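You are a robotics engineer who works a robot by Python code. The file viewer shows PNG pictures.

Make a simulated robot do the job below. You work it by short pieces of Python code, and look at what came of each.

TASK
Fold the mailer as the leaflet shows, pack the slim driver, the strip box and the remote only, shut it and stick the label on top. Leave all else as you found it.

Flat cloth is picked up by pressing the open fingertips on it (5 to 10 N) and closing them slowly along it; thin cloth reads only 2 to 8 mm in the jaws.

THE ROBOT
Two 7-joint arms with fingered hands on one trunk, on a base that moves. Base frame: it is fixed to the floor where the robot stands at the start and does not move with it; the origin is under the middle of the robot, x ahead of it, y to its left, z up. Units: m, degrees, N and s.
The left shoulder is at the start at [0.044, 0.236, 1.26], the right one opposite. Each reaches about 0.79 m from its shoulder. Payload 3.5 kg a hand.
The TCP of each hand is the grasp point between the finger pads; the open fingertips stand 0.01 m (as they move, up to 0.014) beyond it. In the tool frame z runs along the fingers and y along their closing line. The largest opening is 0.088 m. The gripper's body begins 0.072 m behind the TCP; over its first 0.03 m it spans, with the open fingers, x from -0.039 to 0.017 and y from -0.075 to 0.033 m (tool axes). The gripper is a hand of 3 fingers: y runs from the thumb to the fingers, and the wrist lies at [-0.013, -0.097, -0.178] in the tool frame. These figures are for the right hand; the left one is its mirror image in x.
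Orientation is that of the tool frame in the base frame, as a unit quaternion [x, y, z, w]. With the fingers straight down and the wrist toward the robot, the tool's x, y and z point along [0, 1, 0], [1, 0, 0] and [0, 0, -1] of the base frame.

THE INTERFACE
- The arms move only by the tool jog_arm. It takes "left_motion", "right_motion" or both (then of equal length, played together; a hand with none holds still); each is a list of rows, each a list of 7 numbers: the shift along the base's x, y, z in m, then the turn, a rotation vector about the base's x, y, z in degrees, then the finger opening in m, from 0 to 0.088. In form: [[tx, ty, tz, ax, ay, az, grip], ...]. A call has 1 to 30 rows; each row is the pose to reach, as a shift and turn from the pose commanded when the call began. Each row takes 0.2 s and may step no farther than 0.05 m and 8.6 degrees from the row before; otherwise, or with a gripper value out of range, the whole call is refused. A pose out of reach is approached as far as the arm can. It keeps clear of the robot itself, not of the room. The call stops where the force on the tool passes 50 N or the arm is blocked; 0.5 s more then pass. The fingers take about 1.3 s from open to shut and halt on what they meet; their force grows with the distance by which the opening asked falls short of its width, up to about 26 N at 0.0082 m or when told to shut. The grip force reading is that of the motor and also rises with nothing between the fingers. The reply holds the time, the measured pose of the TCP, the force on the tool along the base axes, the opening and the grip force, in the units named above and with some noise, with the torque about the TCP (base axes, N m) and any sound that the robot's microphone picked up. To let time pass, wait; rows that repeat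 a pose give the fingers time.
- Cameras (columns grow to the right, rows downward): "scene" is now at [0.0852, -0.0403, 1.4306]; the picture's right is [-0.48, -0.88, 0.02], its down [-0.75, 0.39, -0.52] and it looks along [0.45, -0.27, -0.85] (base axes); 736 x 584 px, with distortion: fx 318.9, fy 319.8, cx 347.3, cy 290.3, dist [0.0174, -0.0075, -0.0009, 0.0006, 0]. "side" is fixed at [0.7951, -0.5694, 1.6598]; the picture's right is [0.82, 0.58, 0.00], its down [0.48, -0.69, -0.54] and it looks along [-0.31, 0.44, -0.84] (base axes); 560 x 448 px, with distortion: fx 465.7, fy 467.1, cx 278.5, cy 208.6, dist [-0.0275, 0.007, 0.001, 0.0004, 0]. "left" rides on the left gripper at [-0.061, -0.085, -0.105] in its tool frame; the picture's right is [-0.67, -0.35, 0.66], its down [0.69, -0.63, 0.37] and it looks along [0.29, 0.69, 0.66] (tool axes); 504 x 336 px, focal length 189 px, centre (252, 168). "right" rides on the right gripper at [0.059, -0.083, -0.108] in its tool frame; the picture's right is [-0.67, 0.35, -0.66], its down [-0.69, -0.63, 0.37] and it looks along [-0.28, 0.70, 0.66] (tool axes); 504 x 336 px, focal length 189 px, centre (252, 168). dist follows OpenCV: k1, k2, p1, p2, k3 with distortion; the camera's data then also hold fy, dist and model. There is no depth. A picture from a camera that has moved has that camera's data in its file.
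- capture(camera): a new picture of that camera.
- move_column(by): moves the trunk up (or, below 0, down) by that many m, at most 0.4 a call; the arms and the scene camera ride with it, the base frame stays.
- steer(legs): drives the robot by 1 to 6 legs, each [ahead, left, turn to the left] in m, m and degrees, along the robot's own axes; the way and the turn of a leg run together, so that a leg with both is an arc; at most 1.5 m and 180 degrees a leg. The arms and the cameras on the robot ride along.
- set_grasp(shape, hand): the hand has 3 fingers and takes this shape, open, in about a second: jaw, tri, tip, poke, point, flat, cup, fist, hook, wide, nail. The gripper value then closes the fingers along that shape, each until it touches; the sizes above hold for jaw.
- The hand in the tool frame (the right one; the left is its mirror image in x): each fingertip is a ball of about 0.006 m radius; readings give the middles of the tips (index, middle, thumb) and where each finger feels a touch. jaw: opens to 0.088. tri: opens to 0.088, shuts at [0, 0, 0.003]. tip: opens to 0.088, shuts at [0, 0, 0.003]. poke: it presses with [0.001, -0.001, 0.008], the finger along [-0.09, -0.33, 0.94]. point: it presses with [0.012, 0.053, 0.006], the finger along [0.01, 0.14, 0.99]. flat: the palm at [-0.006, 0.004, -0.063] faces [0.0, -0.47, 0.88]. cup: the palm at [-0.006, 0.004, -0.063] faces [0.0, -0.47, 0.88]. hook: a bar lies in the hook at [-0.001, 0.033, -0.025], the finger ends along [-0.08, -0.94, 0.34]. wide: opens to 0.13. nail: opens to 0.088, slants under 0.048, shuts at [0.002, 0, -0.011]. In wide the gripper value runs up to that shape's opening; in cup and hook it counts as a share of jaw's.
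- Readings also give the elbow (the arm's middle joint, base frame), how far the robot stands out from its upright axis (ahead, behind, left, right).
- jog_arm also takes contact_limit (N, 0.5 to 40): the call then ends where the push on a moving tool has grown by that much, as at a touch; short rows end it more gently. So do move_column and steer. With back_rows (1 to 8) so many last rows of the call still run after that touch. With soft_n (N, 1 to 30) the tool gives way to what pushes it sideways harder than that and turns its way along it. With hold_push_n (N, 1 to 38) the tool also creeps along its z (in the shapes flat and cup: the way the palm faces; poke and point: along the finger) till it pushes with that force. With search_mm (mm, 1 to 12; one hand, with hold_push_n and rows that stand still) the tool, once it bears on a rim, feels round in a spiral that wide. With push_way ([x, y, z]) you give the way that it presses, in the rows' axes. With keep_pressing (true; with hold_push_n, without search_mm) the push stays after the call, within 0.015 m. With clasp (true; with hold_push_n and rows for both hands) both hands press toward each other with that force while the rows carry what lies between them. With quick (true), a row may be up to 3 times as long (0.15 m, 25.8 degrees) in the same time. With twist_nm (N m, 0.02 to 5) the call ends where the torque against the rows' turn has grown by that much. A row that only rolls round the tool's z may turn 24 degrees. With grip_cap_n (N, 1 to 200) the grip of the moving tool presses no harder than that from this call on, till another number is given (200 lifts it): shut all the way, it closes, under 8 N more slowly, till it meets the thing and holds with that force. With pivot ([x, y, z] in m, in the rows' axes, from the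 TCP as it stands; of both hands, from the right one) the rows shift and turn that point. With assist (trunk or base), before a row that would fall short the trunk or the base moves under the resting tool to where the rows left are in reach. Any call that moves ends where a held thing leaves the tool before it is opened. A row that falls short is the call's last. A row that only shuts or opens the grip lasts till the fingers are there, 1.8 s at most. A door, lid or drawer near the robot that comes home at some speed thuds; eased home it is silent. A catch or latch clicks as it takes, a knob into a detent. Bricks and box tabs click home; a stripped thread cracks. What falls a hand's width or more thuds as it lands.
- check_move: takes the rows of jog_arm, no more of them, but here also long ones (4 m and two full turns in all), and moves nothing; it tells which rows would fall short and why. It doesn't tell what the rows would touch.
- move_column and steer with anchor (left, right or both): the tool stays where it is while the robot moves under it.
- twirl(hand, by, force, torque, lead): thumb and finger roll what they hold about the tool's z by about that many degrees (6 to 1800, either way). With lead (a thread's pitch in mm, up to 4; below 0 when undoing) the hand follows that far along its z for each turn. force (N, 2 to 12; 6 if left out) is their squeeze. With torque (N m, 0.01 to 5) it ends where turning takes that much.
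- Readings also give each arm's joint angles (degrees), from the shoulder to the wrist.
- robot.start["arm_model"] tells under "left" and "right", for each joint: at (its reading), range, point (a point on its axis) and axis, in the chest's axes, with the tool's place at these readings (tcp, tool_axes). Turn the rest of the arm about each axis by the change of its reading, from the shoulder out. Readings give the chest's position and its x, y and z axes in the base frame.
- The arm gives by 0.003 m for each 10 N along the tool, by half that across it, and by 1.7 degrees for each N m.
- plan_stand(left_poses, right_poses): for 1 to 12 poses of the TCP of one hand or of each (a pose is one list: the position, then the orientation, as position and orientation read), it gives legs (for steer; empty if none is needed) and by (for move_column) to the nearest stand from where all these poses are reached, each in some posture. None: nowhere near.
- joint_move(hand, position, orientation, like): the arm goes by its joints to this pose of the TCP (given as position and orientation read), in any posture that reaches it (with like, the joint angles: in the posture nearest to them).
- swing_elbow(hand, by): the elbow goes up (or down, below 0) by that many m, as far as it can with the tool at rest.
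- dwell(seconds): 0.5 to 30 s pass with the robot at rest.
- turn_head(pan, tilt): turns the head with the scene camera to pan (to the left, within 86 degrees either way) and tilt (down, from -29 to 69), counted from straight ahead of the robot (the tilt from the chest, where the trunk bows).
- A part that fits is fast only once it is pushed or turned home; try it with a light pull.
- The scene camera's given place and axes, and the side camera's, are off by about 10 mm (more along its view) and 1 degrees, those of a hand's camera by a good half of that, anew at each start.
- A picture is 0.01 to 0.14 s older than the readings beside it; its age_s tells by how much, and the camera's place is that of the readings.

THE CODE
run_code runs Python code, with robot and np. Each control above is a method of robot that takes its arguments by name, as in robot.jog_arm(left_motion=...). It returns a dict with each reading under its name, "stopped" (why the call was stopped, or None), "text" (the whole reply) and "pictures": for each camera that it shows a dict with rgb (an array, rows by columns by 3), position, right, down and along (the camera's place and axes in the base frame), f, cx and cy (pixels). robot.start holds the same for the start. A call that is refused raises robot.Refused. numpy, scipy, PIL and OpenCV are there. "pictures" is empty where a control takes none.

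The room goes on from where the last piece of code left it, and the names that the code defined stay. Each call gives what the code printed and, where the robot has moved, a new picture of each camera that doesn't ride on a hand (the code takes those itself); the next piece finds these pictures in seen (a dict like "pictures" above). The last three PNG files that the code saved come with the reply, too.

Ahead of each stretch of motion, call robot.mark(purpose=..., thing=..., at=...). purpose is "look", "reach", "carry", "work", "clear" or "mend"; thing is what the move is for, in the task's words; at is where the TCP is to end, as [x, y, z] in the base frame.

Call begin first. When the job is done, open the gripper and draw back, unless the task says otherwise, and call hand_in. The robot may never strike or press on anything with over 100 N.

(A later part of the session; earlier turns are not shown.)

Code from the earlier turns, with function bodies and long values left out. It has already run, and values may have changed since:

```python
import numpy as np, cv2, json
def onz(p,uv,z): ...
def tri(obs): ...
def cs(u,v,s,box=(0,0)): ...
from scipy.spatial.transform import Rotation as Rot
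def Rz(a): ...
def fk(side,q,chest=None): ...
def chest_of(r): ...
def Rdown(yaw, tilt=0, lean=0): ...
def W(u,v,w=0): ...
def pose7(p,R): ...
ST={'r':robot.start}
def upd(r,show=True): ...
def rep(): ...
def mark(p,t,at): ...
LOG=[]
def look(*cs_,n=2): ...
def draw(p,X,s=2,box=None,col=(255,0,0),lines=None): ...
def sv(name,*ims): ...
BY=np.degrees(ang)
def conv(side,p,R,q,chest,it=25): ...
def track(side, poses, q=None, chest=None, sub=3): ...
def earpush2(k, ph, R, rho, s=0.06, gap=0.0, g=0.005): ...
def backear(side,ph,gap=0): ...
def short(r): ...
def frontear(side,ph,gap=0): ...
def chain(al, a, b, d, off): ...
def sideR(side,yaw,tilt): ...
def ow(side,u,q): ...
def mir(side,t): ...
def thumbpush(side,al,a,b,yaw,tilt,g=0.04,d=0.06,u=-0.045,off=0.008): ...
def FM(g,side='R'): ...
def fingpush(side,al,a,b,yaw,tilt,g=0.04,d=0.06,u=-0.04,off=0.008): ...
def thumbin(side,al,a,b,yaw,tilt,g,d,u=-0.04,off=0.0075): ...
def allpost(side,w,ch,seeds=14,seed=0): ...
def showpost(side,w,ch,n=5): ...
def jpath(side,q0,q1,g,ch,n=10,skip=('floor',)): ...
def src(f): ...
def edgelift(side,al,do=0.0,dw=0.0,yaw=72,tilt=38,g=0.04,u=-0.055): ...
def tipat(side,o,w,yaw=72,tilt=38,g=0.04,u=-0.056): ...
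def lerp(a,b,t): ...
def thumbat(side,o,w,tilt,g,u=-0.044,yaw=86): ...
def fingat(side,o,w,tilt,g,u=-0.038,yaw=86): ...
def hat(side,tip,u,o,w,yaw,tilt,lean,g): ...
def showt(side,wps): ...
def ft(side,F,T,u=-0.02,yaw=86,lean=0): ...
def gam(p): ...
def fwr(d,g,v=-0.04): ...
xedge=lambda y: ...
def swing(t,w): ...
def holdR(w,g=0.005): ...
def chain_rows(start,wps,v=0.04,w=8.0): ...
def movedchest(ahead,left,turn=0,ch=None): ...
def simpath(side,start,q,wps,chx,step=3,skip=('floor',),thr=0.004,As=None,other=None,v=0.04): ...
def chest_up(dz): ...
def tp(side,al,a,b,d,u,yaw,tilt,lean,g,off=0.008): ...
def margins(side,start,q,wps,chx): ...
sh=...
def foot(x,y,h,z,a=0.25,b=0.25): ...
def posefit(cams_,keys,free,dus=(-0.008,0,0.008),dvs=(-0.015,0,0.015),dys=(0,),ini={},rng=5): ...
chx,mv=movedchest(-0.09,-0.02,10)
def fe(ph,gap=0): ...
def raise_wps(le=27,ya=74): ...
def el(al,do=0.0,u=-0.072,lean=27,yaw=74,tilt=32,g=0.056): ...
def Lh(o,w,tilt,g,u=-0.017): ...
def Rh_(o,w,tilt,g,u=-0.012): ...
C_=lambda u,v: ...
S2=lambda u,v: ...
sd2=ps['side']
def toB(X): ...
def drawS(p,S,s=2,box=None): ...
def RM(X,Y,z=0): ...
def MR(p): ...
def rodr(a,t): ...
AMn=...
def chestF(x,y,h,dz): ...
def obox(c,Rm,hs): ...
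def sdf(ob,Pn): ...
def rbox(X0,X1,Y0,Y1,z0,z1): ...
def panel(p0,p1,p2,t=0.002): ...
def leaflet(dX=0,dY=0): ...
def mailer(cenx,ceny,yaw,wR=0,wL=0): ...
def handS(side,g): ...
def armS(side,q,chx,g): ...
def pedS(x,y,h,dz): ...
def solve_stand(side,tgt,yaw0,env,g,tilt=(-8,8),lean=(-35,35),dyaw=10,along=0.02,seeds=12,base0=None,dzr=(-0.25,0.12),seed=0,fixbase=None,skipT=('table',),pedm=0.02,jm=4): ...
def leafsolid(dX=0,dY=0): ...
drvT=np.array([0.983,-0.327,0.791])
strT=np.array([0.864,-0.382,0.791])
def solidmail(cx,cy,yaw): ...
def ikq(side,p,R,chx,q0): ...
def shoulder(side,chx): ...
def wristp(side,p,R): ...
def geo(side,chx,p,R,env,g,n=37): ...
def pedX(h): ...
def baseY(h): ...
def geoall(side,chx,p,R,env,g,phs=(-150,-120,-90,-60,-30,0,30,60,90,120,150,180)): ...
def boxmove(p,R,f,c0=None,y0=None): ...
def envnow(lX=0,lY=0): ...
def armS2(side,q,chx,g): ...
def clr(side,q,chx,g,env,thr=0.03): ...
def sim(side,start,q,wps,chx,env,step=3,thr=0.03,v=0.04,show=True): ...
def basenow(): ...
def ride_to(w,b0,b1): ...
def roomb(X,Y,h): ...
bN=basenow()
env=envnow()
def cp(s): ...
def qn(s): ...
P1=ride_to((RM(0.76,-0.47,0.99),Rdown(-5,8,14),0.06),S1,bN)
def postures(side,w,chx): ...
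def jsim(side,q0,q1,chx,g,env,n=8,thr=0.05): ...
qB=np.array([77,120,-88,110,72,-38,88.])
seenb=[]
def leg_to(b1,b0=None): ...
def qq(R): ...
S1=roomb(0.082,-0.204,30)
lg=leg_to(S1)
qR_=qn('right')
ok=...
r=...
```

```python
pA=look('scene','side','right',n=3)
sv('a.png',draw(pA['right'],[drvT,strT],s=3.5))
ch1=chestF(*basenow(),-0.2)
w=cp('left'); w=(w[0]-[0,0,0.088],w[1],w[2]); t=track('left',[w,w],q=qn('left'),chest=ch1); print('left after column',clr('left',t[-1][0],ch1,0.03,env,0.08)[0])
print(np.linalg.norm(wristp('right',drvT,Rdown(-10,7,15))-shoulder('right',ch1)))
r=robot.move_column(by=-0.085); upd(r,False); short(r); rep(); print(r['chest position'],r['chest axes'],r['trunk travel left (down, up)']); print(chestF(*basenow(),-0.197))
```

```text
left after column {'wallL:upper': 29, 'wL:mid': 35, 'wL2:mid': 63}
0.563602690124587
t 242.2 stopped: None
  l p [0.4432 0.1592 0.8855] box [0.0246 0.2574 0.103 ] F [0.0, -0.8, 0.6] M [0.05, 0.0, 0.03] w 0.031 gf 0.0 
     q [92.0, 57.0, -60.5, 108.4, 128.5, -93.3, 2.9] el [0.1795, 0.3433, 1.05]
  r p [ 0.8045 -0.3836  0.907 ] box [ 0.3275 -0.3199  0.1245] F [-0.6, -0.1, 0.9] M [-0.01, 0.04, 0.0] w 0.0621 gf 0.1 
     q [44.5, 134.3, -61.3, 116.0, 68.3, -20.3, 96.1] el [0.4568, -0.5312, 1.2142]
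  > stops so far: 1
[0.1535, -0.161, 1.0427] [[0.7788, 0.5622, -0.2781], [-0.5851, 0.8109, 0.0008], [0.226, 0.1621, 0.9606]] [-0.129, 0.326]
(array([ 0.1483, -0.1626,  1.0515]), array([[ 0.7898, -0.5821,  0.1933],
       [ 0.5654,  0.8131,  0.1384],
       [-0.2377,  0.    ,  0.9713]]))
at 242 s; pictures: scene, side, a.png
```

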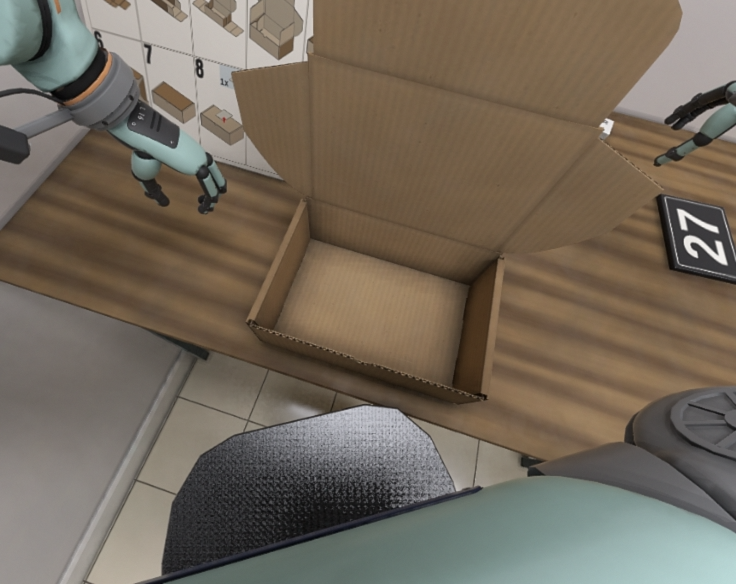

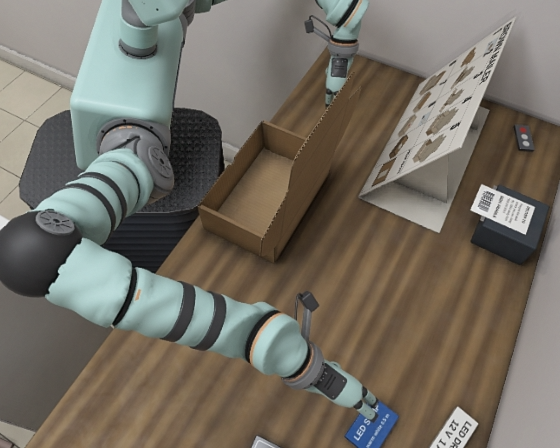

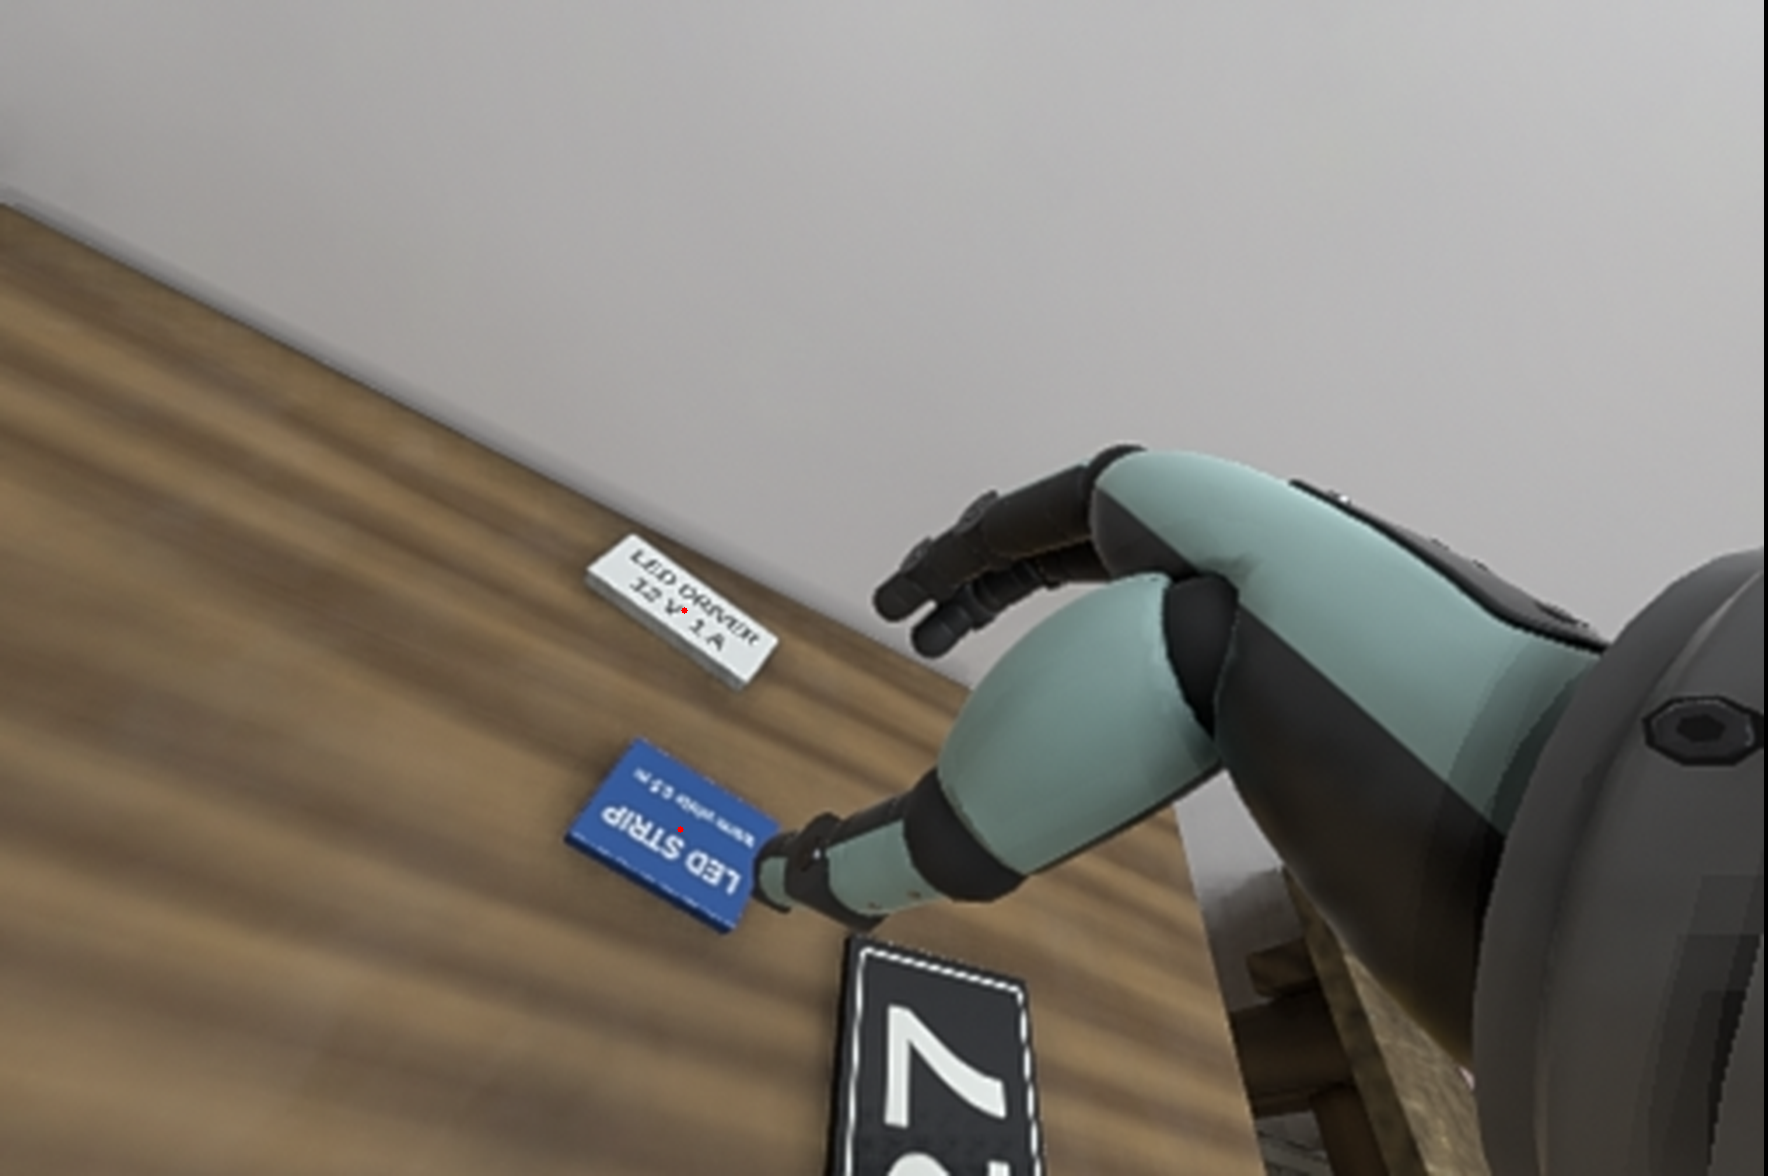

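```python
def chestF(x,y,h,dz):
    pit=np.radians(np.interp(dz,[-.33,-.197,-.112,0,.13],[27.4,16.1,8.9,2.8,0]))
    pos=np.array([np.interp(dz,[-.33,-.197,-.112,0,.13],[.1,.052,.0175,-.0133,-.027]),0,np.interp(dz,[-.33,-.197,-.112,0,.13],[.89,1.0427,1.1368,1.2485,1.38])])
    Rp=rodr(np.array([0,1.,0]),pit); Rh=Rz(h)
    return (np.array([x,y,0])+Rh@pos, Rh@Rp)
pB=look('scene','side','right',n=3)
sv('a.png',draw(pA['right'],[],s=10,box=(150,140,240,280)),draw(pB['right'],[],s=7,box=(140,100,270,300)))
sv('b.png',draw(pB['right'],[drvT,strT],s=3.5))
```

```text
at 242 s; pictures: a.png, b.png
```

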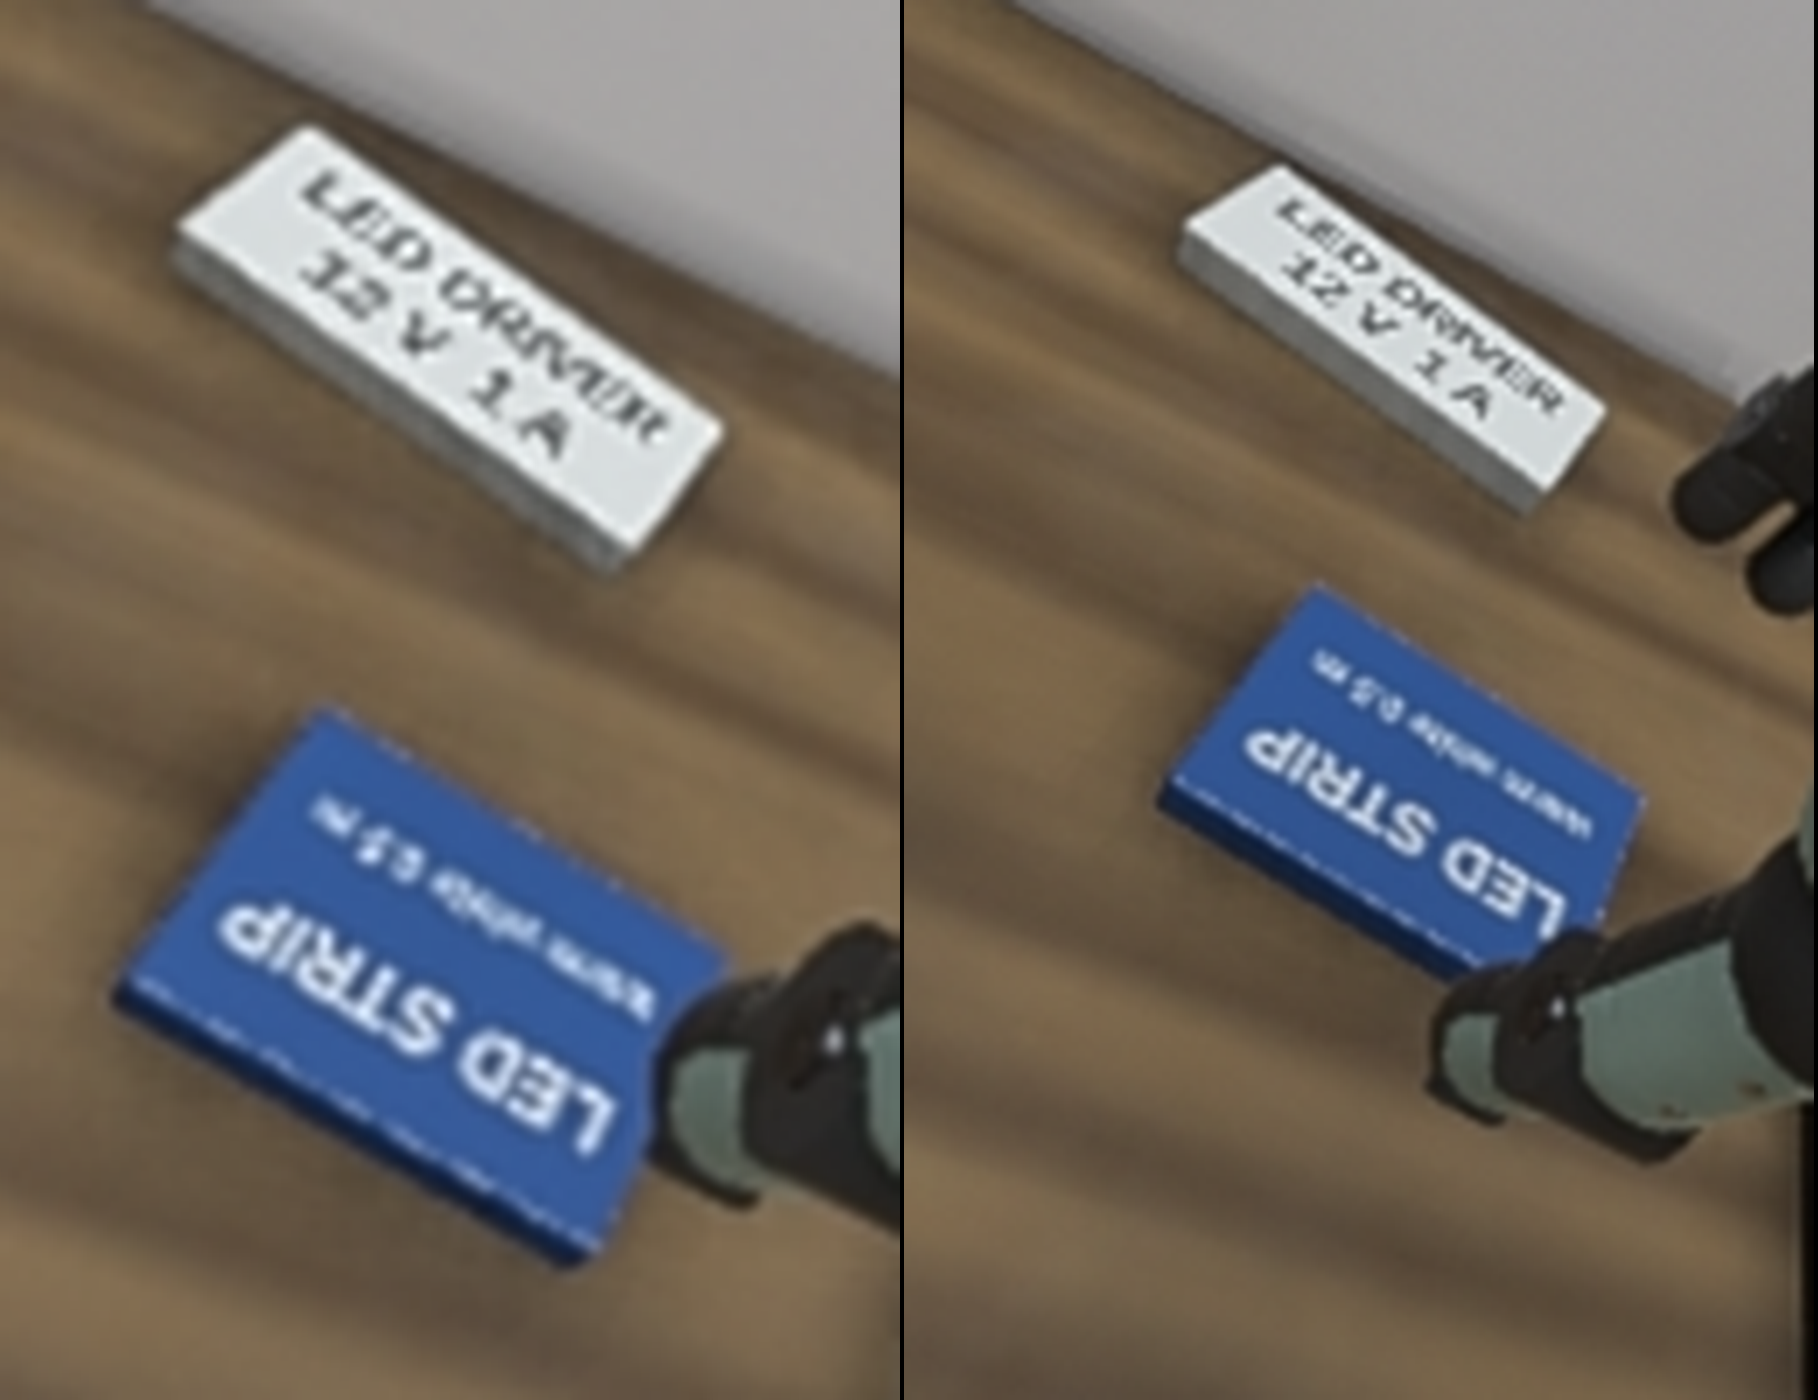

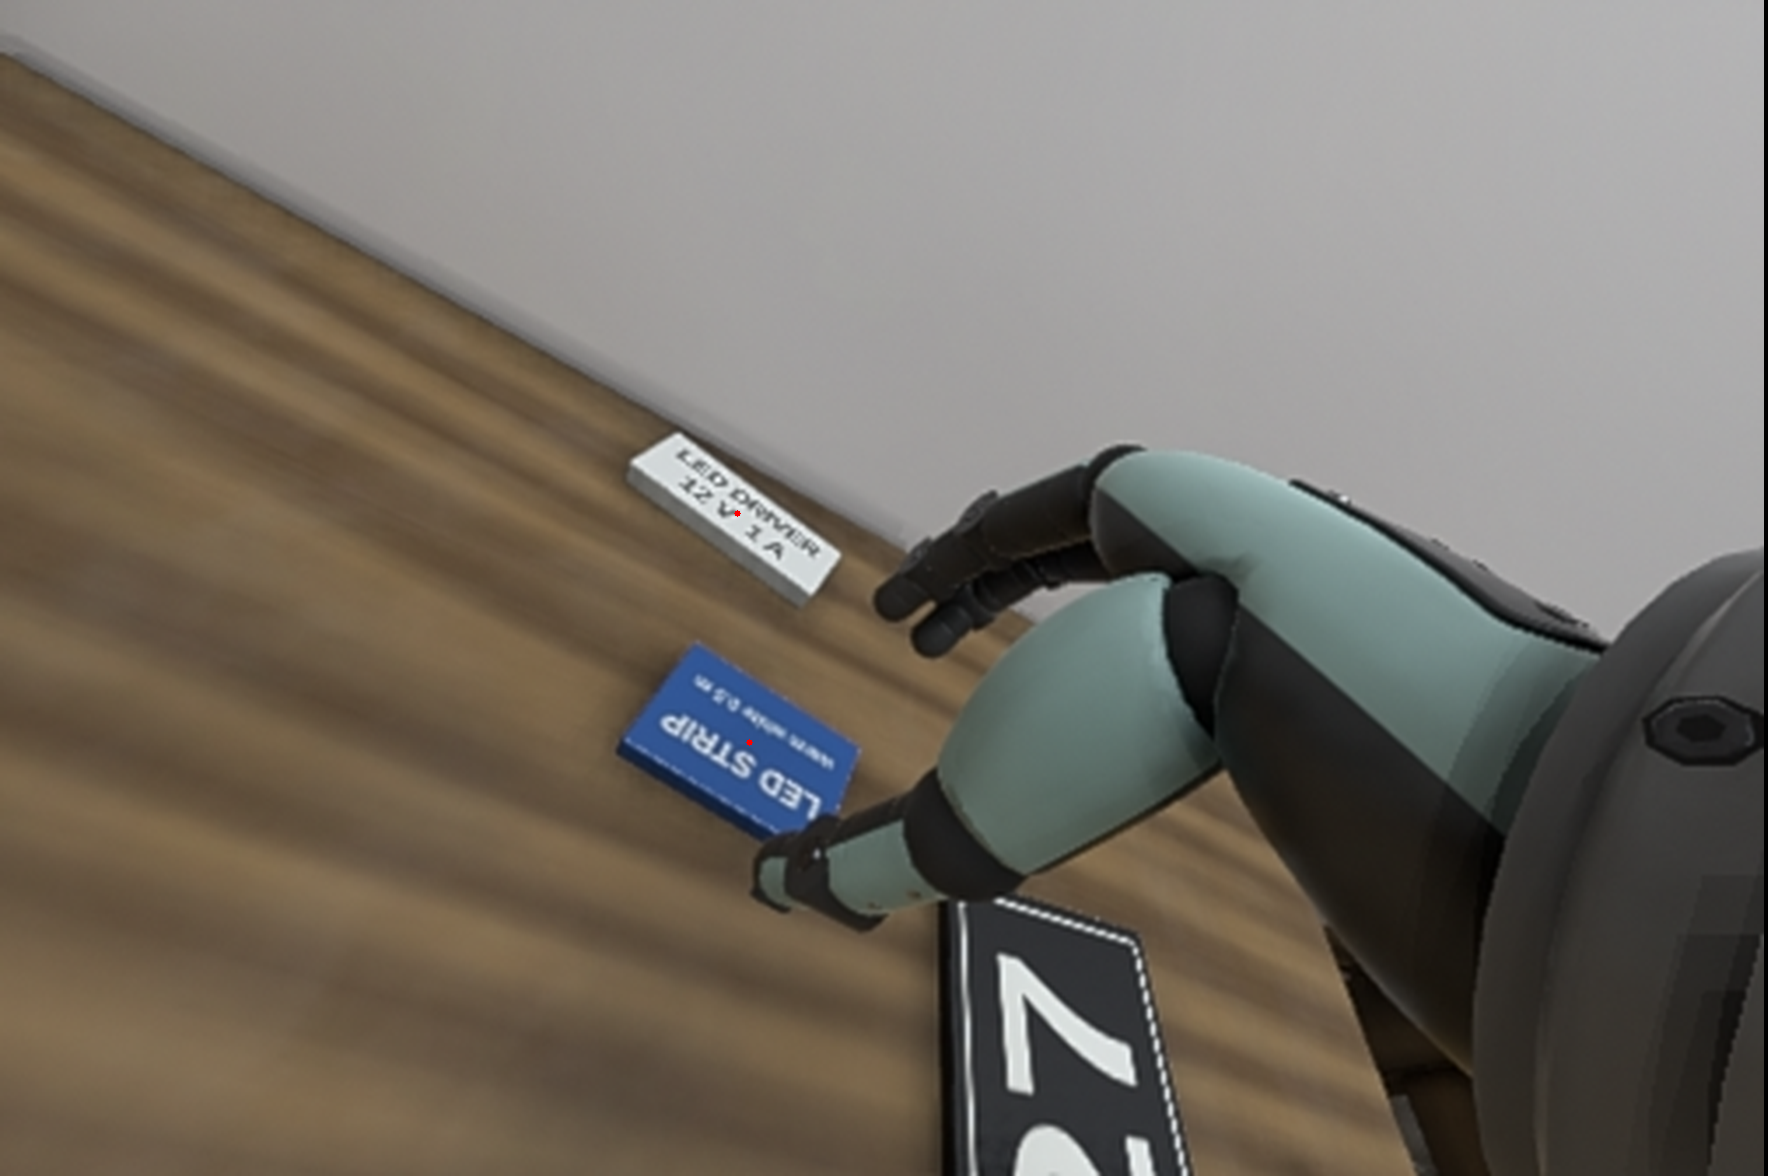

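```python
a_=lambda u,v:(pA['right'],cs(u,v,10,(150,140))); b_=lambda u,v:(pB['right'],cs(u-904,v,7,(140,100))); s_=lambda u,v:(sd2,cs(u,v,10,(330,370)))
D={}
for k,o in dict(dFL=[a_(178,230),b_(1183,228),s_(1277,362)],dBL=[a_(307,122),b_(1280,163),s_(1487,537)],dBR=[a_(727,428),b_(1609,408)],dFR=[a_(627,549),b_(1543,492)],dFLb=[a_(170,265),b_(1175,260)],dFRb=[a_(607,577),b_(1525,520)],
   sFL=[a_(122,975),b_(1168,775),s_(425,255)],sBL=[a_(325,703),b_(1317,580),s_(692,463)],sBR=[a_(735,958),b_(1648,797)],sFR=[a_(600,1250),s_(150,655)],sFLb=[a_(110,1003),b_(1157,803)]).items():
    t=tri(o); D[k]=t[0]; print(k,t, np.round(onz(o[0][0],o[0][1],0.7805 if k[-1]=='b' else (0.795 if k[0]=='d' else 0.791)),4))
```

```text
dFL (array([ 0.9718, -0.2708,  0.7917]), [0.0006, 0.0009, 0.0004]) [[ 0.9696 -0.2711  0.795 ]]
dBL (array([ 1.0126, -0.2766,  0.7943]), [0.0014, 0.0008, 0.0006]) [[ 1.013  -0.2754  0.795 ]]
dBR (array([ 1.0011, -0.3859,  0.7908]), [0.0006, 0.0006]) [[ 0.9972 -0.3848  0.795 ]]
dFR (array([ 0.9613, -0.3791,  0.787 ]), [0.0011, 0.0011]) [[ 0.955  -0.3772  0.795 ]]
dFLb (array([ 0.9766, -0.2706,  0.7763]), [0.0005, 0.0005]) [[ 0.973  -0.2711  0.7805]]
dFRb (array([ 0.9629, -0.3797,  0.7738]), [0.0013, 0.0013]) [[ 0.9579 -0.3777  0.7805]]
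sFL (array([ 0.8401, -0.3392,  0.7924]), [0.0007, 0.0005, 0.0002]) [[ 0.8412 -0.3386  0.791 ]]
sBL (array([ 0.8944, -0.3434,  0.7936]), [0.0008, 0.0005, 0.0003]) [[ 0.8967 -0.3429  0.791 ]]
sBR (array([ 0.8905, -0.4291,  0.789 ]), [0.0007, 0.0007]) [[ 0.8896 -0.4279  0.791 ]]
sFR (array([ 0.8328, -0.4224,  0.7956]), [0.0006, 0.0006]) [[ 0.8351 -0.4233  0.791 ]]
sFLb (array([ 0.8423, -0.3398,  0.7778]), [0.0006, 0.0006]) [[ 0.8412 -0.3392  0.7805]]
at 242 s; pictures: none, as the robot has not moved
```

```python
drvT=np.array([0.9845,-0.3275,0.7925]); strT=np.array([0.8647,-0.3833,0.7915])
Rg=Rdown(-8,3,10); chC=chest_of(ST['r']); env=envnow()
print('d',np.linalg.norm(wristp('right',drvT,Rg)-shoulder('right',chC)))
wpsP=[(drvT+[-0.045,-0.02,0.06],Rg,0.06),(drvT+[0,0,0.025],Rg,0.06),(drvT,Rg,0.06)]
w,q=sim('right',cp('right'),qn('right'),wpsP,chC,env,step=1,thr=0.05)
print('lift')
Pq=(RM(0.72,-0.46,0.83),Rdown(25,3,0),0.04)
w,q=sim('right',w,q,[(drvT+[-0.005,0,0.025],Rg,.04),(drvT+[-0.06,-0.02,0.04],Rg,.04),Pq],chC,env,step=2,thr=0.05)
for dzz in (-.15,-.1,-.06,-.03):
    chU=chestF(*basenow(),dzz); w2=(w[0]+[0,0,dzz+.197],w[1],w[2]); q=track('right',[w2,w2],q=q,chest=chU)[-1][0]; print(dzz,np.round(q),np.linalg.norm(fk('right',q,chU)[0]-w2[0]).round(3),clr('right',q,chU,.04,env,.05)[0])
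Rp=Rdown(BY+90,3,10)
w,q=sim('right',w2,q,[(RM(0.56,-0.46,0.96),Rdown(55,3,0),.04),(RM(0.44,-0.35,0.93),Rdown(85,3,5),.04),(W(0.0,-0.08,0.125),Rp,.04),(W(0.005,0.06,0.09),Rp,.04),(W(0.01,0.072,0.012),Rp,.05)],chU,env,step=2,thr=0.04)
```

```text
d 0.5703601696307324
 0 [ 0.8  -0.46  0.89] [39, 126, -53, 107, 78, -26, 88] el [ 0.44 -0.58  1.19]  {}
 1 [ 0.83 -0.45  0.88] [39, 115, -46, 97, 84, -36, 81] el [ 0.47 -0.58  1.15]  {}
 2 [ 0.87 -0.45  0.86] [43, 104, -42, 87, 87, -47, 75] el [ 0.5  -0.58  1.1 ]  {}
 3 [ 0.9  -0.44  0.85] [49, 93, -41, 75, 87, -55, 69] el [ 0.52 -0.56  1.05]  {}
 4 [ 0.93 -0.43  0.83] [55, 84, -42, 63, 84, -56, 63] el [ 0.55 -0.53  1.02]  {'table:thT': 36, 'wallB:idx': 30}
 5 [ 0.95 -0.43  0.79] [56, 78, -43, 57, 81, -52, 60] el [ 0.56 -0.51  1.  ]  {'table:thT': 2, 'wallB:idx': 19}
lift
 1 [ 0.93 -0.43  0.82] [53, 85, -42, 66, 83, -55, 66] el [ 0.54 -0.53  1.02]  {'table:thT': 31, 'wallB:idx': 45}
 3 [ 0.86 -0.44  0.83] [39, 102, -42, 88, 84, -44, 72] el [ 0.5  -0.58  1.09]  {'table:thT': 42}
 5 [ 0.79 -0.45  0.83] [30, 118, -48, 103, 81, -22, 64] el [ 0.46 -0.58  1.16]  {'table:thT': 41}
 7 [ 0.72 -0.46  0.83] [33, 130, -61, 116, 67, -5, 59] el [ 0.43 -0.57  1.2 ]  {'table:thT': 40}
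-0.15 [ 23. 125. -52. 112.  74.  -9.  54.] 0.0 {}
-0.1 [ 19. 118. -47. 109.  80. -16.  48.] 0.0 {}
-0.06 [ 19. 115. -45. 107.  83. -21.  46.] 0.0 {}
-0.03 [ 19. 112. -45. 105.  84. -24.  45.] 0.0 {}
 1 [ 0.65 -0.46  0.98] [5, 124, -46, 116, 83, 1, 27] el [ 0.39 -0.6   1.37]  {}
 3 [ 0.57 -0.46  0.96] [2, 129, -55, 125, 69, 19, 18] el [ 0.38 -0.59  1.39]  {}
 5 [ 0.51 -0.42  0.95] [2, 128, -55, 132, 63, 19, 12] el [ 0.39 -0.6   1.38]  {'wR:idx': 40}
 7 [ 0.46 -0.37  0.93] [-2, 122, -47, 139, 56, 10, 13] el [ 0.4  -0.61  1.36]  {'wR:mid': 35}
 9 [ 0.44 -0.3   0.92] [-66, 121, 24, 135, 48, 1, 28] el [ 0.44 -0.59  1.32]  {}
11 [ 0.43 -0.23  0.91] [-66, 147, 26, 130, 91, 15, -8] el [ 0.49 -0.47  1.34] MISS 0.005 {'wR:ring': 35, 'wR2:ring': 34, 'sR:thT': 34}
13 [ 0.44 -0.15  0.89] [-66, 147, 36, 130, 119, 8, -26] el [ 0.49 -0.46  1.34] MISS 0.058 {'lid:wrist': 24, 'wR2:ring': 38}
15 [ 0.44 -0.08  0.87] [-66, 147, 42, 129, 143, 7, -46] el [ 0.49 -0.46  1.34] MISS 0.116 {'lid:wrist': 18}
17 [ 0.44 -0.07  0.79] [-66, 147, 37, 130, 129, 12, -37] el [ 0.49 -0.46  1.34] MISS 0.181 {'lid:wrist': 22, 'wR2:ring': 36}
at 242 s; pictures: none, as the robot has not moved
```

```python
def listp(side,w,chx,env,every=3,thr=0.012):
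    fam=postures(side,w,chx); out=[]
    for q in fam:
        o,pts=clr(side,q,chx,w[2],env,thr); o={k:v for k,v in o.items() if k.split(':')[1] in('fore','upper','wrist','ring','cam')}
        rg=AMn[side]['rg']; jm=np.minimum(q-rg[:,0],rg[:,1]-q).min()
        if not o and jm>8: out.append((q,pts[3]))
    for sg in (-1,1):
        o2=sorted([x for x in out if np.sign(x[0][5])==sg],key=lambda x:x[1][2])
        print('  q6',sg,[(np.round(q).astype(int).tolist(),np.round(MR(e),2).tolist()) for q,e in o2[::max(1,len(o2)//every)]])
for dzz in (-.03,.05):
    chU=chestF(*basenow(),dzz); print('dz',dzz,np.round(MR(shoulder('right',chU)),2))
    for nm,w_ in [('over wall 90',(W(0,-0.1,0.125),Rdown(96,3,10),.04)),('place 90',(W(0.01,0.072,0.012),Rdown(96,3,10),.05)),('over 30',(W(0,-0.1,0.125),Rdown(30,0,0),.04)),('place 6',(W(0.03,-0.04,0.012),Rdown(6,0,10),.05))]:
        print(nm); listp('right',w_,chU,env)
```

```text
dz -0.03 [ 0.22 -0.4   1.23]
over wall 90
  q6 -1 [([-2, 4, 16, 134, 120, -155, 23], [0.25, -0.42, 0.92]), ([-6, 38, 0, 134, 101, -100, 5], [0.31, -0.56, 0.98]), ([25, 88, -54, 136, 90, -33, -2], [0.45, -0.61, 1.2]), ([94, 85, -136, 135, 3, -3, 75], [0.5, -0.53, 1.3])]
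  q6 1 [([-6, 25, 6, 134, -155, 118, 109], [0.28, -0.52, 0.95]), ([-4, 58, -11, 134, -125, 75, 139], [0.36, -0.61, 1.05]), ([20, 86, -48, 135, -108, 36, 159], [0.44, -0.61, 1.19]), ([92, 86, -134, 135, -155, 4, -131], [0.5, -0.54, 1.29])]
place 90
  q6 -1 []
  q6 1 []
over 30
  q6 -1 []
  q6 1 []
place 6
  q6 -1 [([-12, 12, -27, 124, 5, -91, 87], [0.21, -0.46, 0.92]), ([-8, 19, -32, 124, 8, -95, 96], [0.24, -0.48, 0.93]), ([-1, 29, -40, 124, 15, -100, 110], [0.3, -0.51, 0.94]), ([18, 45, -62, 125, 28, -107, 140], [0.41, -0.51, 1.0])]
  q6 1 [([-12, 12, -27, 124, 131, 91, -147], [0.21, -0.47, 0.93]), ([-3, 26, -37, 124, 133, 98, -134], [0.28, -0.5, 0.94]), ([18, 45, -62, 125, 140, 107, -108], [0.41, -0.51, 1.0]), ([56, 50, -104, 126, 154, 107, -71], [0.52, -0.43, 1.1])]
dz 0.05 [ 0.21 -0.4   1.31]
over wall 90
  q6 -1 [([-5, -8, 21, 120, 96, -144, -9], [0.2, -0.37, 1.0]), ([13, 71, -50, 121, 87, -39, -12], [0.42, -0.61, 1.19]), ([64, 76, -114, 122, 26, -4, 46], [0.5, -0.54, 1.29])]
  q6 1 [([-10, 30, -5, 120, -145, 94, 111], [0.27, -0.54, 1.04]), ([1, 62, -33, 121, -119, 53, 139], [0.38, -0.61, 1.14]), ([28, 77, -70, 122, -109, 25, 157], [0.45, -0.59, 1.23]), ([71, 74, -124, 122, 126, 6, -56], [0.51, -0.52, 1.31])]
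place 90
  q6 -1 []
  q6 1 []
over 30
  q6 -1 [([-26, 2, -14, 136, 16, -86, 35], [0.12, -0.46, 1.02]), ([-29, -13, -8, 136, 14, -83, 18], [0.08, -0.39, 1.03])]
  q6 1 [([-29, -11, -9, 136, 147, 83, 152], [0.09, -0.4, 1.03])]
place 6
  q6 -1 [([-15, 6, -23, 105, -7, -69, 79], [0.18, -0.44, 1.0]), ([-19, -6, -14, 105, -10, -62, 62], [0.14, -0.4, 1.01]), ([7, 35, -56, 107, 10, -86, 125], [0.34, -0.5, 1.04]), ([30, 43, -83, 107, 22, -92, 153], [0.44, -0.48, 1.1])]
  q6 1 [([-16, 2, -21, 105, 136, 67, -142], [0.17, -0.43, 1.0]), ([-20, -11, -10, 105, 137, 59, -156], [0.13, -0.38, 1.01]), ([11, 37, -61, 107, 141, 88, -101], [0.36, -0.5, 1.05]), ([36, 43, -91, 107, 150, 93, -76], [0.46, -0.46, 1.11])]
at 242 s; pictures: none, as the robot has not moved
```

```python
def evalpath(side,start,q,wps,chx,env,parts=('fore','upper','wrist','ring','cam'),v=0.04):
    rows=chain_rows(start,wps,v=v); tr=track(side,rows,q=np.array(q,float),chest=chx); rg=AMn[side]['rg']
    jm=99;ms=0;cm=(99,'');dq=0;qp=np.array(q,float); ez=[]
    for w,t in zip(rows,tr):
        q=t[0]; jm=min(jm,np.minimum(q-rg[:,0],rg[:,1]-q).min()); dq=max(dq,np.abs(q-qp).max()); qp=q
        p,R,pts,n,C,r=armS2(side,q,chx,w[2]); ms=max(ms,np.linalg.norm(p-w[0])); ez.append(pts[3][2])
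        idx=[i for i,k in enumerate(n) if k in parts]
        for k,ob in env.items():
            d=(sdf(ob,C[idx])-r[idx]); i=d.argmin()
            if d[i]<cm[0]: cm=(d[i],k+':'+n[idx[i]])
    return rows[-1],tr[-1][0],dict(jm=int(jm),miss=round(float(ms),3),clr=(int(cm[0]*1000),cm[1]),dq=int(dq),ez=(round(float(min(ez)),2),round(float(max(ez)),2)))
w0,q0=sim('right',cp('right'),qn('right'),wpsP,chC,env,show=False)
w1,q1=sim('right',w0,q0,[(drvT+[-0.005,0,0.025],Rg,.04),(drvT+[-0.03,-0.03,0.09],Rg,.04)],chC,env,show=False)
bC=basenow(); Rp=Rdown(BY+90,2,-10); RgS=Rdown(-4,3,5)
for X,Y,h in [(0.02,-0.2,12),(0.0,-0.2,20),(-0.02,-0.19,30),(0.03,-0.22,5)]:
  for dzz in (-.197,-.11):
    bb=roomb(X,Y,h); chU=chestF(*bb,dzz); w2=ride_to(w1,bC,bb); w2=(w2[0]+[0,0,dzz+.197],w2[1],w2[2]); q=track('right',[w2,w2],q=q1,chest=chU)[-1][0]
    w,q,e=evalpath('right',w2,q,[(RM(0.58,-0.47,0.93),Rdown(45,10,0),.04),(RM(0.44,-0.35,0.93),Rdown(80,10,-5),.04),(W(0.0,-0.08,0.125),Rp,.04),(W(0.005,0.06,0.09),Rp,.04),(W(0.01,0.072,0.012),Rp,.05)],chU,env)
    print((X,Y,h,dzz),'S',np.round(MR(shoulder('right',chU)),2),'strip d %.3f'%np.linalg.norm(wristp('right',strT,RgS)-shoulder('right',chU)),e,np.round(q).astype(int).tolist())
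```

```text
(0.02, -0.2, 12, -0.197) S [ 0.14 -0.41  1.05] strip d 0.579 {'jm': 0, 'miss': 0.0, 'clr': (9, 'fr:cam'), 'dq': 25, 'ez': (0.94, 1.18)} [76, 41, -63, 120, 74, -72, 32]
(0.02, -0.2, 12, -0.11) S [ 0.11 -0.42  1.15] strip d 0.634 {'jm': 8, 'miss': 0.0, 'clr': (9, 'fr:cam'), 'dq': 12, 'ez': (0.97, 1.19)} [56, 32, -62, 103, 65, -63, 13]
(0.0, -0.2, 20, -0.197) S [ 0.15 -0.4   1.05] strip d 0.573 {'jm': 0, 'miss': 0.052, 'clr': (25, 'fr:cam'), 'dq': 47, 'ez': (1.08, 1.26)} [-66, 147, 70, 124, 58, -22, 41]
(0.0, -0.2, 20, -0.11) S [ 0.12 -0.41  1.15] strip d 0.626 {'jm': 7, 'miss': 0.0, 'clr': (9, 'fr:cam'), 'dq': 43, 'ez': (0.96, 1.26)} [49, 40, -55, 107, 65, -64, 13]
(-0.02, -0.19, 30, -0.197) S [ 0.16 -0.36  1.05] strip d 0.569 {'jm': 0, 'miss': 0.013, 'clr': (9, 'fr:cam'), 'dq': 68, 'ez': (1.1, 1.27)} [-58, 147, 56, 124, 49, -24, 58]
(-0.02, -0.19, 30, -0.11) S [ 0.13 -0.37  1.15] strip d 0.617 {'jm': 0, 'miss': 0.0, 'clr': (9, 'fr:cam'), 'dq': 40, 'ez': (1.02, 1.26)} [49, 59, -62, 115, 60, -51, 22]
(0.03, -0.22, 5, -0.197) S [ 0.13 -0.45  1.05] strip d 0.593 {'jm': 3, 'miss': 0.0, 'clr': (9, 'fr:cam'), 'dq': 12, 'ez': (0.93, 1.12)} [80, 28, -65, 111, 75, -73, 29]
(0.03, -0.22, 5, -0.11) S [ 0.09 -0.45  1.15] strip d 0.649 {'jm': 11, 'miss': 0.0, 'clr': (9, 'fr:cam'), 'dq': 10, 'ez': (0.97, 1.15)} [62, 21, -67, 94, 67, -61, 10]
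at 242 s; pictures: none, as the robot has not moved
```

```python
Rg=Rdown(-8,3,0); print('d',np.linalg.norm(wristp('right',drvT,Rg)-shoulder('right',chC)))
wpsP=[(drvT+[-0.045,-0.02,0.06],Rg,0.06),(drvT+[0,0,0.025],Rg,0.06),(drvT,Rg,0.06)]
w0,q0=sim('right',cp('right'),qn('right'),wpsP,chC,env,step=2,thr=0.06)
w1,q1=sim('right',w0,q0,[(drvT+[-0.005,0,0.025],Rg,.04),(drvT+[-0.02,-0.03,0.08],Rg,.04)],chC,env,thr=0.06)
Rp=Rdown(BY+90,3,0); RgS=Rdown(-4,3,0)
bb=roomb(0.035,-0.2,10); chU=chestF(*bb,-.197); w2=ride_to(w1,bC,bb); print(np.round(MR(w2[0]),2),'strip d %.3f'%np.linalg.norm(wristp('right',strT,RgS)-shoulder('right',chU)))
for f in (.25,.5,.75,1): 
    b2=np.array(bC)+(np.array(bb)-np.array(bC))*f; print(clr('right',q1,chestF(*b2,-.197),0.04,env,0.06)[0],clr('left',qn('left'),chestF(*b2,-.197),0.03,env,0.06)[0])
w,q=sim('right',w2,q1,[(RM(0.56,-0.50,0.91),Rdown(45,15,0),.04),(RM(0.45,-0.37,0.915),Rdown(85,15,0),.04),(W(0.0,-0.08,0.12),Rdown(BY+90,8,0),.04),(W(0.005,0.06,0.08),Rp,.04),(W(0.012,0.072,0.012),Rp,.05)],chU,env,step=2,thr=0.04)
```

```text
d 0.5734728030611927
 1 [ 0.83 -0.45  0.88] [39, 113, -43, 97, 83, -45, 83] el [ 0.47 -0.58  1.14]  {}
 3 [ 0.9  -0.44  0.85] [53, 89, -39, 74, 80, -69, 73] el [ 0.54 -0.54  1.04]  {'table:thT': 58}
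 5 [ 0.95 -0.43  0.79] [59, 75, -42, 56, 73, -63, 64] el [ 0.57 -0.49  0.99]  {'table:thT': 2, 'wallB:idx': 19, 'wR:upper': 58}
 2 [ 0.93 -0.44  0.85] [58, 83, -39, 64, 79, -69, 66] el [ 0.55 -0.52  1.03]  {'table:thT': 57, 'wallB:idx': 40}
 3 [ 0.92 -0.45  0.87] [57, 87, -38, 67, 83, -71, 65] el [ 0.54 -0.53  1.04]  {'wallB:idx': 48}
[ 0.73 -0.72  0.87] strip d 0.572
{} {'wallL:upper': 36, 'wL:palm': 20, 'wL2:mid': 32}
{} {'wallL:upper': 52, 'lid:mid': 30, 'wL:palm': 14, 'wL2:palm': 14, 'sL:idx': 30}
{} {'lid:palm': 11, 'wL:palm': 11, 'wL2:palm': 11, 'sL:idxT': 3}
{} {'lid:ring': 10, 'wL:ring': 7, 'wL2:ring': 6, 'sL:thT': 15}
 1 [ 0.7  -0.67  0.88] [44, 99, -35, 85, 88, -55, 58] el [ 0.3  -0.69  1.08]  {}
 3 [ 0.66 -0.63  0.89] [35, 112, -36, 99, 94, -34, 45] el [ 0.27 -0.69  1.13]  {}
 5 [ 0.62 -0.58  0.9 ] [38, 121, -45, 109, 110, -18, 17] el [ 0.25 -0.68  1.17]  {}
 7 [ 0.59 -0.53  0.9 ] [60, 123, -64, 118, 135, -17, -20] el [ 0.22 -0.68  1.17]  {}
 9 [ 0.55 -0.49  0.91] [76, 125, -77, 124, 150, -23, -42] el [ 0.21 -0.69  1.16]  {}
11 [ 0.51 -0.44  0.91] [82, 124, -80, 130, 157, -31, -51] el [ 0.21 -0.69  1.16]  {}
13 [ 0.46 -0.39  0.91] [85, 121, -79, 135, 159, -37, -54] el [ 0.22 -0.69  1.15]  {}
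15 [ 0.44 -0.32  0.91] [84, 108, -71, 140, 140, -37, -33] el [ 0.28 -0.68  1.13]  {'sR:idxT': 39}
17 [ 0.44 -0.24  0.9 ] [92, 89, -72, 139, 117, -42, -2] el [ 0.37 -0.64  1.11]  {'sR:thT': 20}
19 [ 0.44 -0.17  0.89] [99, 69, -77, 133, 101, -46, 19] el [ 0.44 -0.57  1.09]  {}
21 [ 0.44 -0.09  0.86] [102, 52, -80, 122, 93, -49, 30] el [ 0.48 -0.48  1.08]  {'lid:fore': 33, 'wR:fore': 29, 'wR2:fore': 28, 'sL:mid': 32}
23 [ 0.44 -0.07  0.79] [95, 45, -84, 115, 82, -46, 30] el [ 0.49 -0.46  1.03]  {'table:thT': 4, 'lid:fore': 18, 'wR:fore': -1, 'wR2:fore': 8, 'sL:mid': 8, 'fr:cam': 32}
at 242 s; pictures: none, as the robot has not moved
```

```python
def swing(side,w,q,chx,by):
    # null-space walk until elbow height changed by `by`
    q=np.array(q,float); z0=fk(side,q,chx)[2][3][2]
    for it in range(80):
        def f(qq_):
            o=fk(side,qq_,chx); return np.r_[o[0],Rot.from_matrix(o[1]@w[1].T).as_rotvec()*0.2,o[2][3][2]]
        f0=f(q); J=np.array([(f(q+np.eye(7)[i]*0.01)-f0)/0.01 for i in range(7)]).T
        ns=np.linalg.svd(J[:6])[2][-1]; dz=J[6]@ns
        if abs(f0[6]-z0-by)<0.004 or abs(dz)<1e-4: break
        q=q+ns*np.sign(dz)*np.sign(by-(f0[6]-z0))*2.0
        q=conv(side,w[0],w[1],q,chx)[0]
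    return q
rs=np.random.RandomState(1); out=[]
for X,Y,h in [(-0.02,-0.2,30),(0.0,-0.2,22),(0.02,-0.2,16)]:
  bb=roomb(X,Y,h); chU=chestF(*bb,-.197); w2=ride_to(w1,bC,bb)
  print(X,Y,h,'strip d %.3f'%np.linalg.norm(wristp('right',strT,RgS)-shoulder('right',chU)),'left',[clr('left',qn('left'),chestF(*(np.array(bC)+(np.array(bb)-np.array(bC))*f),-.197),0.03,env,0.04)[0] for f in (.5,1)])
  for by_ in (0,-0.05,-0.1):
    qs=swing('right',w2,q1,chU,by_) if by_ else q1
    best=None
    for ti in (0,15,30):
      for le in (-15,0,15):
        wp=[(RM(0.56,-0.48,0.90),Rdown(50,ti,le),.04),(RM(0.45,-0.37,0.91),Rdown(90,ti,le),.04),(W(0.0,-0.08,0.115),Rdown(BY+90,ti/2,le/2),.04),(W(0.005,0.06,0.07),Rp,.04),(W(0.012,0.07,0.012),Rp,.05)]
        w,q,e=evalpath('right',w2,qs,wp,chU,env)
        sc_=min(e['jm']*3,e['clr'][0],30)-e['miss']*3000-max(0,e['dq']-15)
        if best is None or sc_>best[0]: best=(sc_,ti,le,e,np.round(q).astype(int).tolist())
    print('   ',by_,best)
```

```text
-0.02 -0.2 30 strip d 0.566 left [{'wallL:upper': 23}, {'wallL:upper': 22}]
    0 (1.0, 0, 0, {'jm': 4, 'miss': 0.0, 'clr': (7, 'wR:fore'), 'dq': 21, 'ez': (1.01, 1.2)}, [70, 73, -63, 125, 84, -51, 25])
    -0.05 (16.0, 0, 15, {'jm': 10, 'miss': 0.0, 'clr': (19, 'wR:fore'), 'dq': 18, 'ez': (0.91, 1.03)}, [49, 60, -35, 124, 88, -74, 23])
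    -0.1 (8.0, 15, 0, {'jm': 6, 'miss': 0.0, 'clr': (8, 'sR:fore'), 'dq': 13, 'ez': (0.86, 0.93)}, [43, 50, -24, 124, 90, -88, 23])
0.0 -0.2 22 strip d 0.567 left [{'wallL:upper': 33}, {}]
    0 (5.0, 0, 0, {'jm': 5, 'miss': 0.0, 'clr': (6, 'wR:fore'), 'dq': 16, 'ez': (0.97, 1.19)}, [72, 59, -61, 121, 85, -59, 26])
    -0.05 (17.0, 0, 15, {'jm': 11, 'miss': 0.0, 'clr': (17, 'wR:fore'), 'dq': 15, 'ez': (0.89, 1.02)}, [57, 48, -41, 121, 87, -80, 25])
    -0.1 (3.0, 0, -15, {'jm': 1, 'miss': 0.0, 'clr': (6, 'sR:fore'), 'dq': 15, 'ez': (0.86, 0.96)}, [52, 42, -34, 120, 88, -89, 24])
0.02 -0.2 16 strip d 0.566 left [{'wL:palm': 33, 'wL2:mid': 37}, {'sL:idxT': 8}]
    0 (3.0, 0, 0, {'jm': 5, 'miss': 0.0, 'clr': (5, 'wR:fore'), 'dq': 17, 'ez': (0.95, 1.19)}, [74, 49, -61, 119, 84, -65, 27])
    -0.05 (15.0, 0, 15, {'jm': 12, 'miss': 0.0, 'clr': (15, 'sR:fore'), 'dq': 11, 'ez': (0.88, 1.02)}, [61, 39, -44, 118, 86, -84, 26])
    -0.1 (1.0, 15, 0, {'jm': 6, 'miss': 0.0, 'clr': (1, 'sR:fore'), 'dq': 12, 'ez': (0.85, 0.93)}, [56, 33, -38, 118, 86, -92, 25])
at 242 s; pictures: none, as the robot has not moved
```

```python
wl=(RM(0.74,-0.47,0.83),Rdown(10,10,0),.04)
for by_ in (0,-0.05,-0.09):
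  wa,qa=sim('right',w0,q0,[(drvT+[-0.005,0,0.025],Rg,.04),(drvT+[-0.03,-0.02,0.04],Rg,.04)],chC,env,show=False)
  qs=swing('right',wa,qa,chC,by_) if by_ else qa
  wb,qb,e0=evalpath('right',wa,qs,[wl],chC,env); print('swing',by_,e0,np.round(qb))
  for dzz in (-0.07,-0.03):
    q=qb
    for d_ in np.linspace(-.197,dzz,5)[1:]:
        chU=chestF(*bC,d_); w2=(wb[0]+[0,0,d_+.197],wb[1],wb[2]); q=track('right',[w2,w2],q=q,chest=chU)[-1][0]
    best=[]
    for ti in (0,15,30,45):
      for le in (-15,0,15,30):
        wp=[(RM(0.57,-0.46,0.92),Rdown(55,ti,le),.04),(RM(0.45,-0.36,0.915),Rdown(92,ti,le),.04),(W(0.0,-0.08,0.115),Rdown(BY+90,ti*.7,le/2),.04),(W(0.005,0.06,0.07),Rp,.04),(W(0.012,0.07,0.012),Rp,.05)]
        w,q2,e=evalpath('right',w2,q,wp,chU,env)
        sc_=min(e['jm']*3,e['clr'][0],30)-e['miss']*3000-max(0,e['dq']-15)
        best.append((sc_,ti,le,e,np.round(q2).astype(int).tolist()))
    best.sort(key=lambda a:-a[0]); print('   ',dzz,'strip d %.3f'%np.linalg.norm(wristp('right',strT,RgS)-shoulder('right',chU)),best[0]); print('        ',best[1])
```

```text
swing 0 {'jm': 19, 'miss': 0.0, 'clr': (99, 'wR:cam'), 'dq': 20, 'ez': (1.06, 1.19)} [ 38. 127. -65. 119.  26. -24. 118.]
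    -0.07 strip d 0.537 (-43.0, 15, 15, {'jm': 0, 'miss': 0.0, 'clr': (-22, 'lid:fore'), 'dq': 36, 'ez': (1.15, 1.3)}, [79, 51, -111, 118, 19, -33, 82])
         (-47.0, 15, 30, {'jm': 7, 'miss': 0.0, 'clr': (-33, 'lid:fore'), 'dq': 29, 'ez': (1.17, 1.3)}, [87, 47, -121, 118, 8, -32, 99])
    -0.03 strip d 0.563 (-14.0, 0, 15, {'jm': 0, 'miss': 0.0, 'clr': (24, 'wR:fore'), 'dq': 29, 'ez': (1.01, 1.34)}, [29, 42, -57, 109, -153, 53, 169])
         (-29.0, 15, -15, {'jm': 0, 'miss': 0.0, 'clr': (-11, 'wR2:fore'), 'dq': 33, 'ez': (1.13, 1.34)}, [65, 48, -102, 110, 25, -30, 66])
swing -0.05 {'jm': 28, 'miss': 0.0, 'clr': (99, 'wR:cam'), 'dq': 20, 'ez': (1.0, 1.04)} [-27.  76.  37. 116.  66. -61.  64.]
    -0.07 strip d 0.537 (9.0, 0, 15, {'jm': 3, 'miss': 0.0, 'clr': (25, 'lid:wrist'), 'dq': 14, 'ez': (0.94, 1.15)}, [23, 37, -43, 117, 60, -70, 16])
         (9.0, 15, 15, {'jm': 4, 'miss': 0.0, 'clr': (25, 'lid:wrist'), 'dq': 18, 'ez': (0.93, 1.14)}, [22, 35, -41, 117, 61, -72, 14])
    -0.03 strip d 0.563 (25.0, 0, 15, {'jm': 9, 'miss': 0.0, 'clr': (25, 'wR:ring'), 'dq': 15, 'ez': (0.97, 1.19)}, [18, 32, -42, 109, 59, -65, 6])
         (19.0, 15, 15, {'jm': 11, 'miss': 0.0, 'clr': (25, 'lid:wrist'), 'dq': 21, 'ez': (0.96, 1.18)}, [17, 30, -39, 108, 59, -68, 4])
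swing -0.09 {'jm': 27, 'miss': 0.0, 'clr': (77, 'table:upper'), 'dq': 12, 'ez': (0.92, 0.94)} [-12.  62.  37. 117.  69. -78.  55.]
    -0.07 strip d 0.537 (17.0, 30, 15, {'jm': 7, 'miss': 0.0, 'clr': (17, 'sR:fore'), 'dq': 15, 'ez': (0.9, 1.04)}, [14, 24, -29, 117, 62, -84, 6])
         (15.0, 15, 15, {'jm': 5, 'miss': 0.0, 'clr': (21, 'sR:fore'), 'dq': 12, 'ez': (0.91, 1.04)}, [15, 27, -32, 117, 62, -81, 8])
    -0.03 strip d 0.563 (25.0, 0, 15, {'jm': 9, 'miss': 0.0, 'clr': (25, 'wR:ring'), 'dq': 10, 'ez': (0.94, 1.09)}, [12, 23, -32, 108, 59, -74, -1])
         (25.0, 15, 15, {'jm': 11, 'miss': 0.0, 'clr': (25, 'lid:wrist'), 'dq': 13, 'ez': (0.94, 1.08)}, [11, 21, -30, 108, 59, -76, -3])
at 242 s; pictures: none, as the robot has not moved
```

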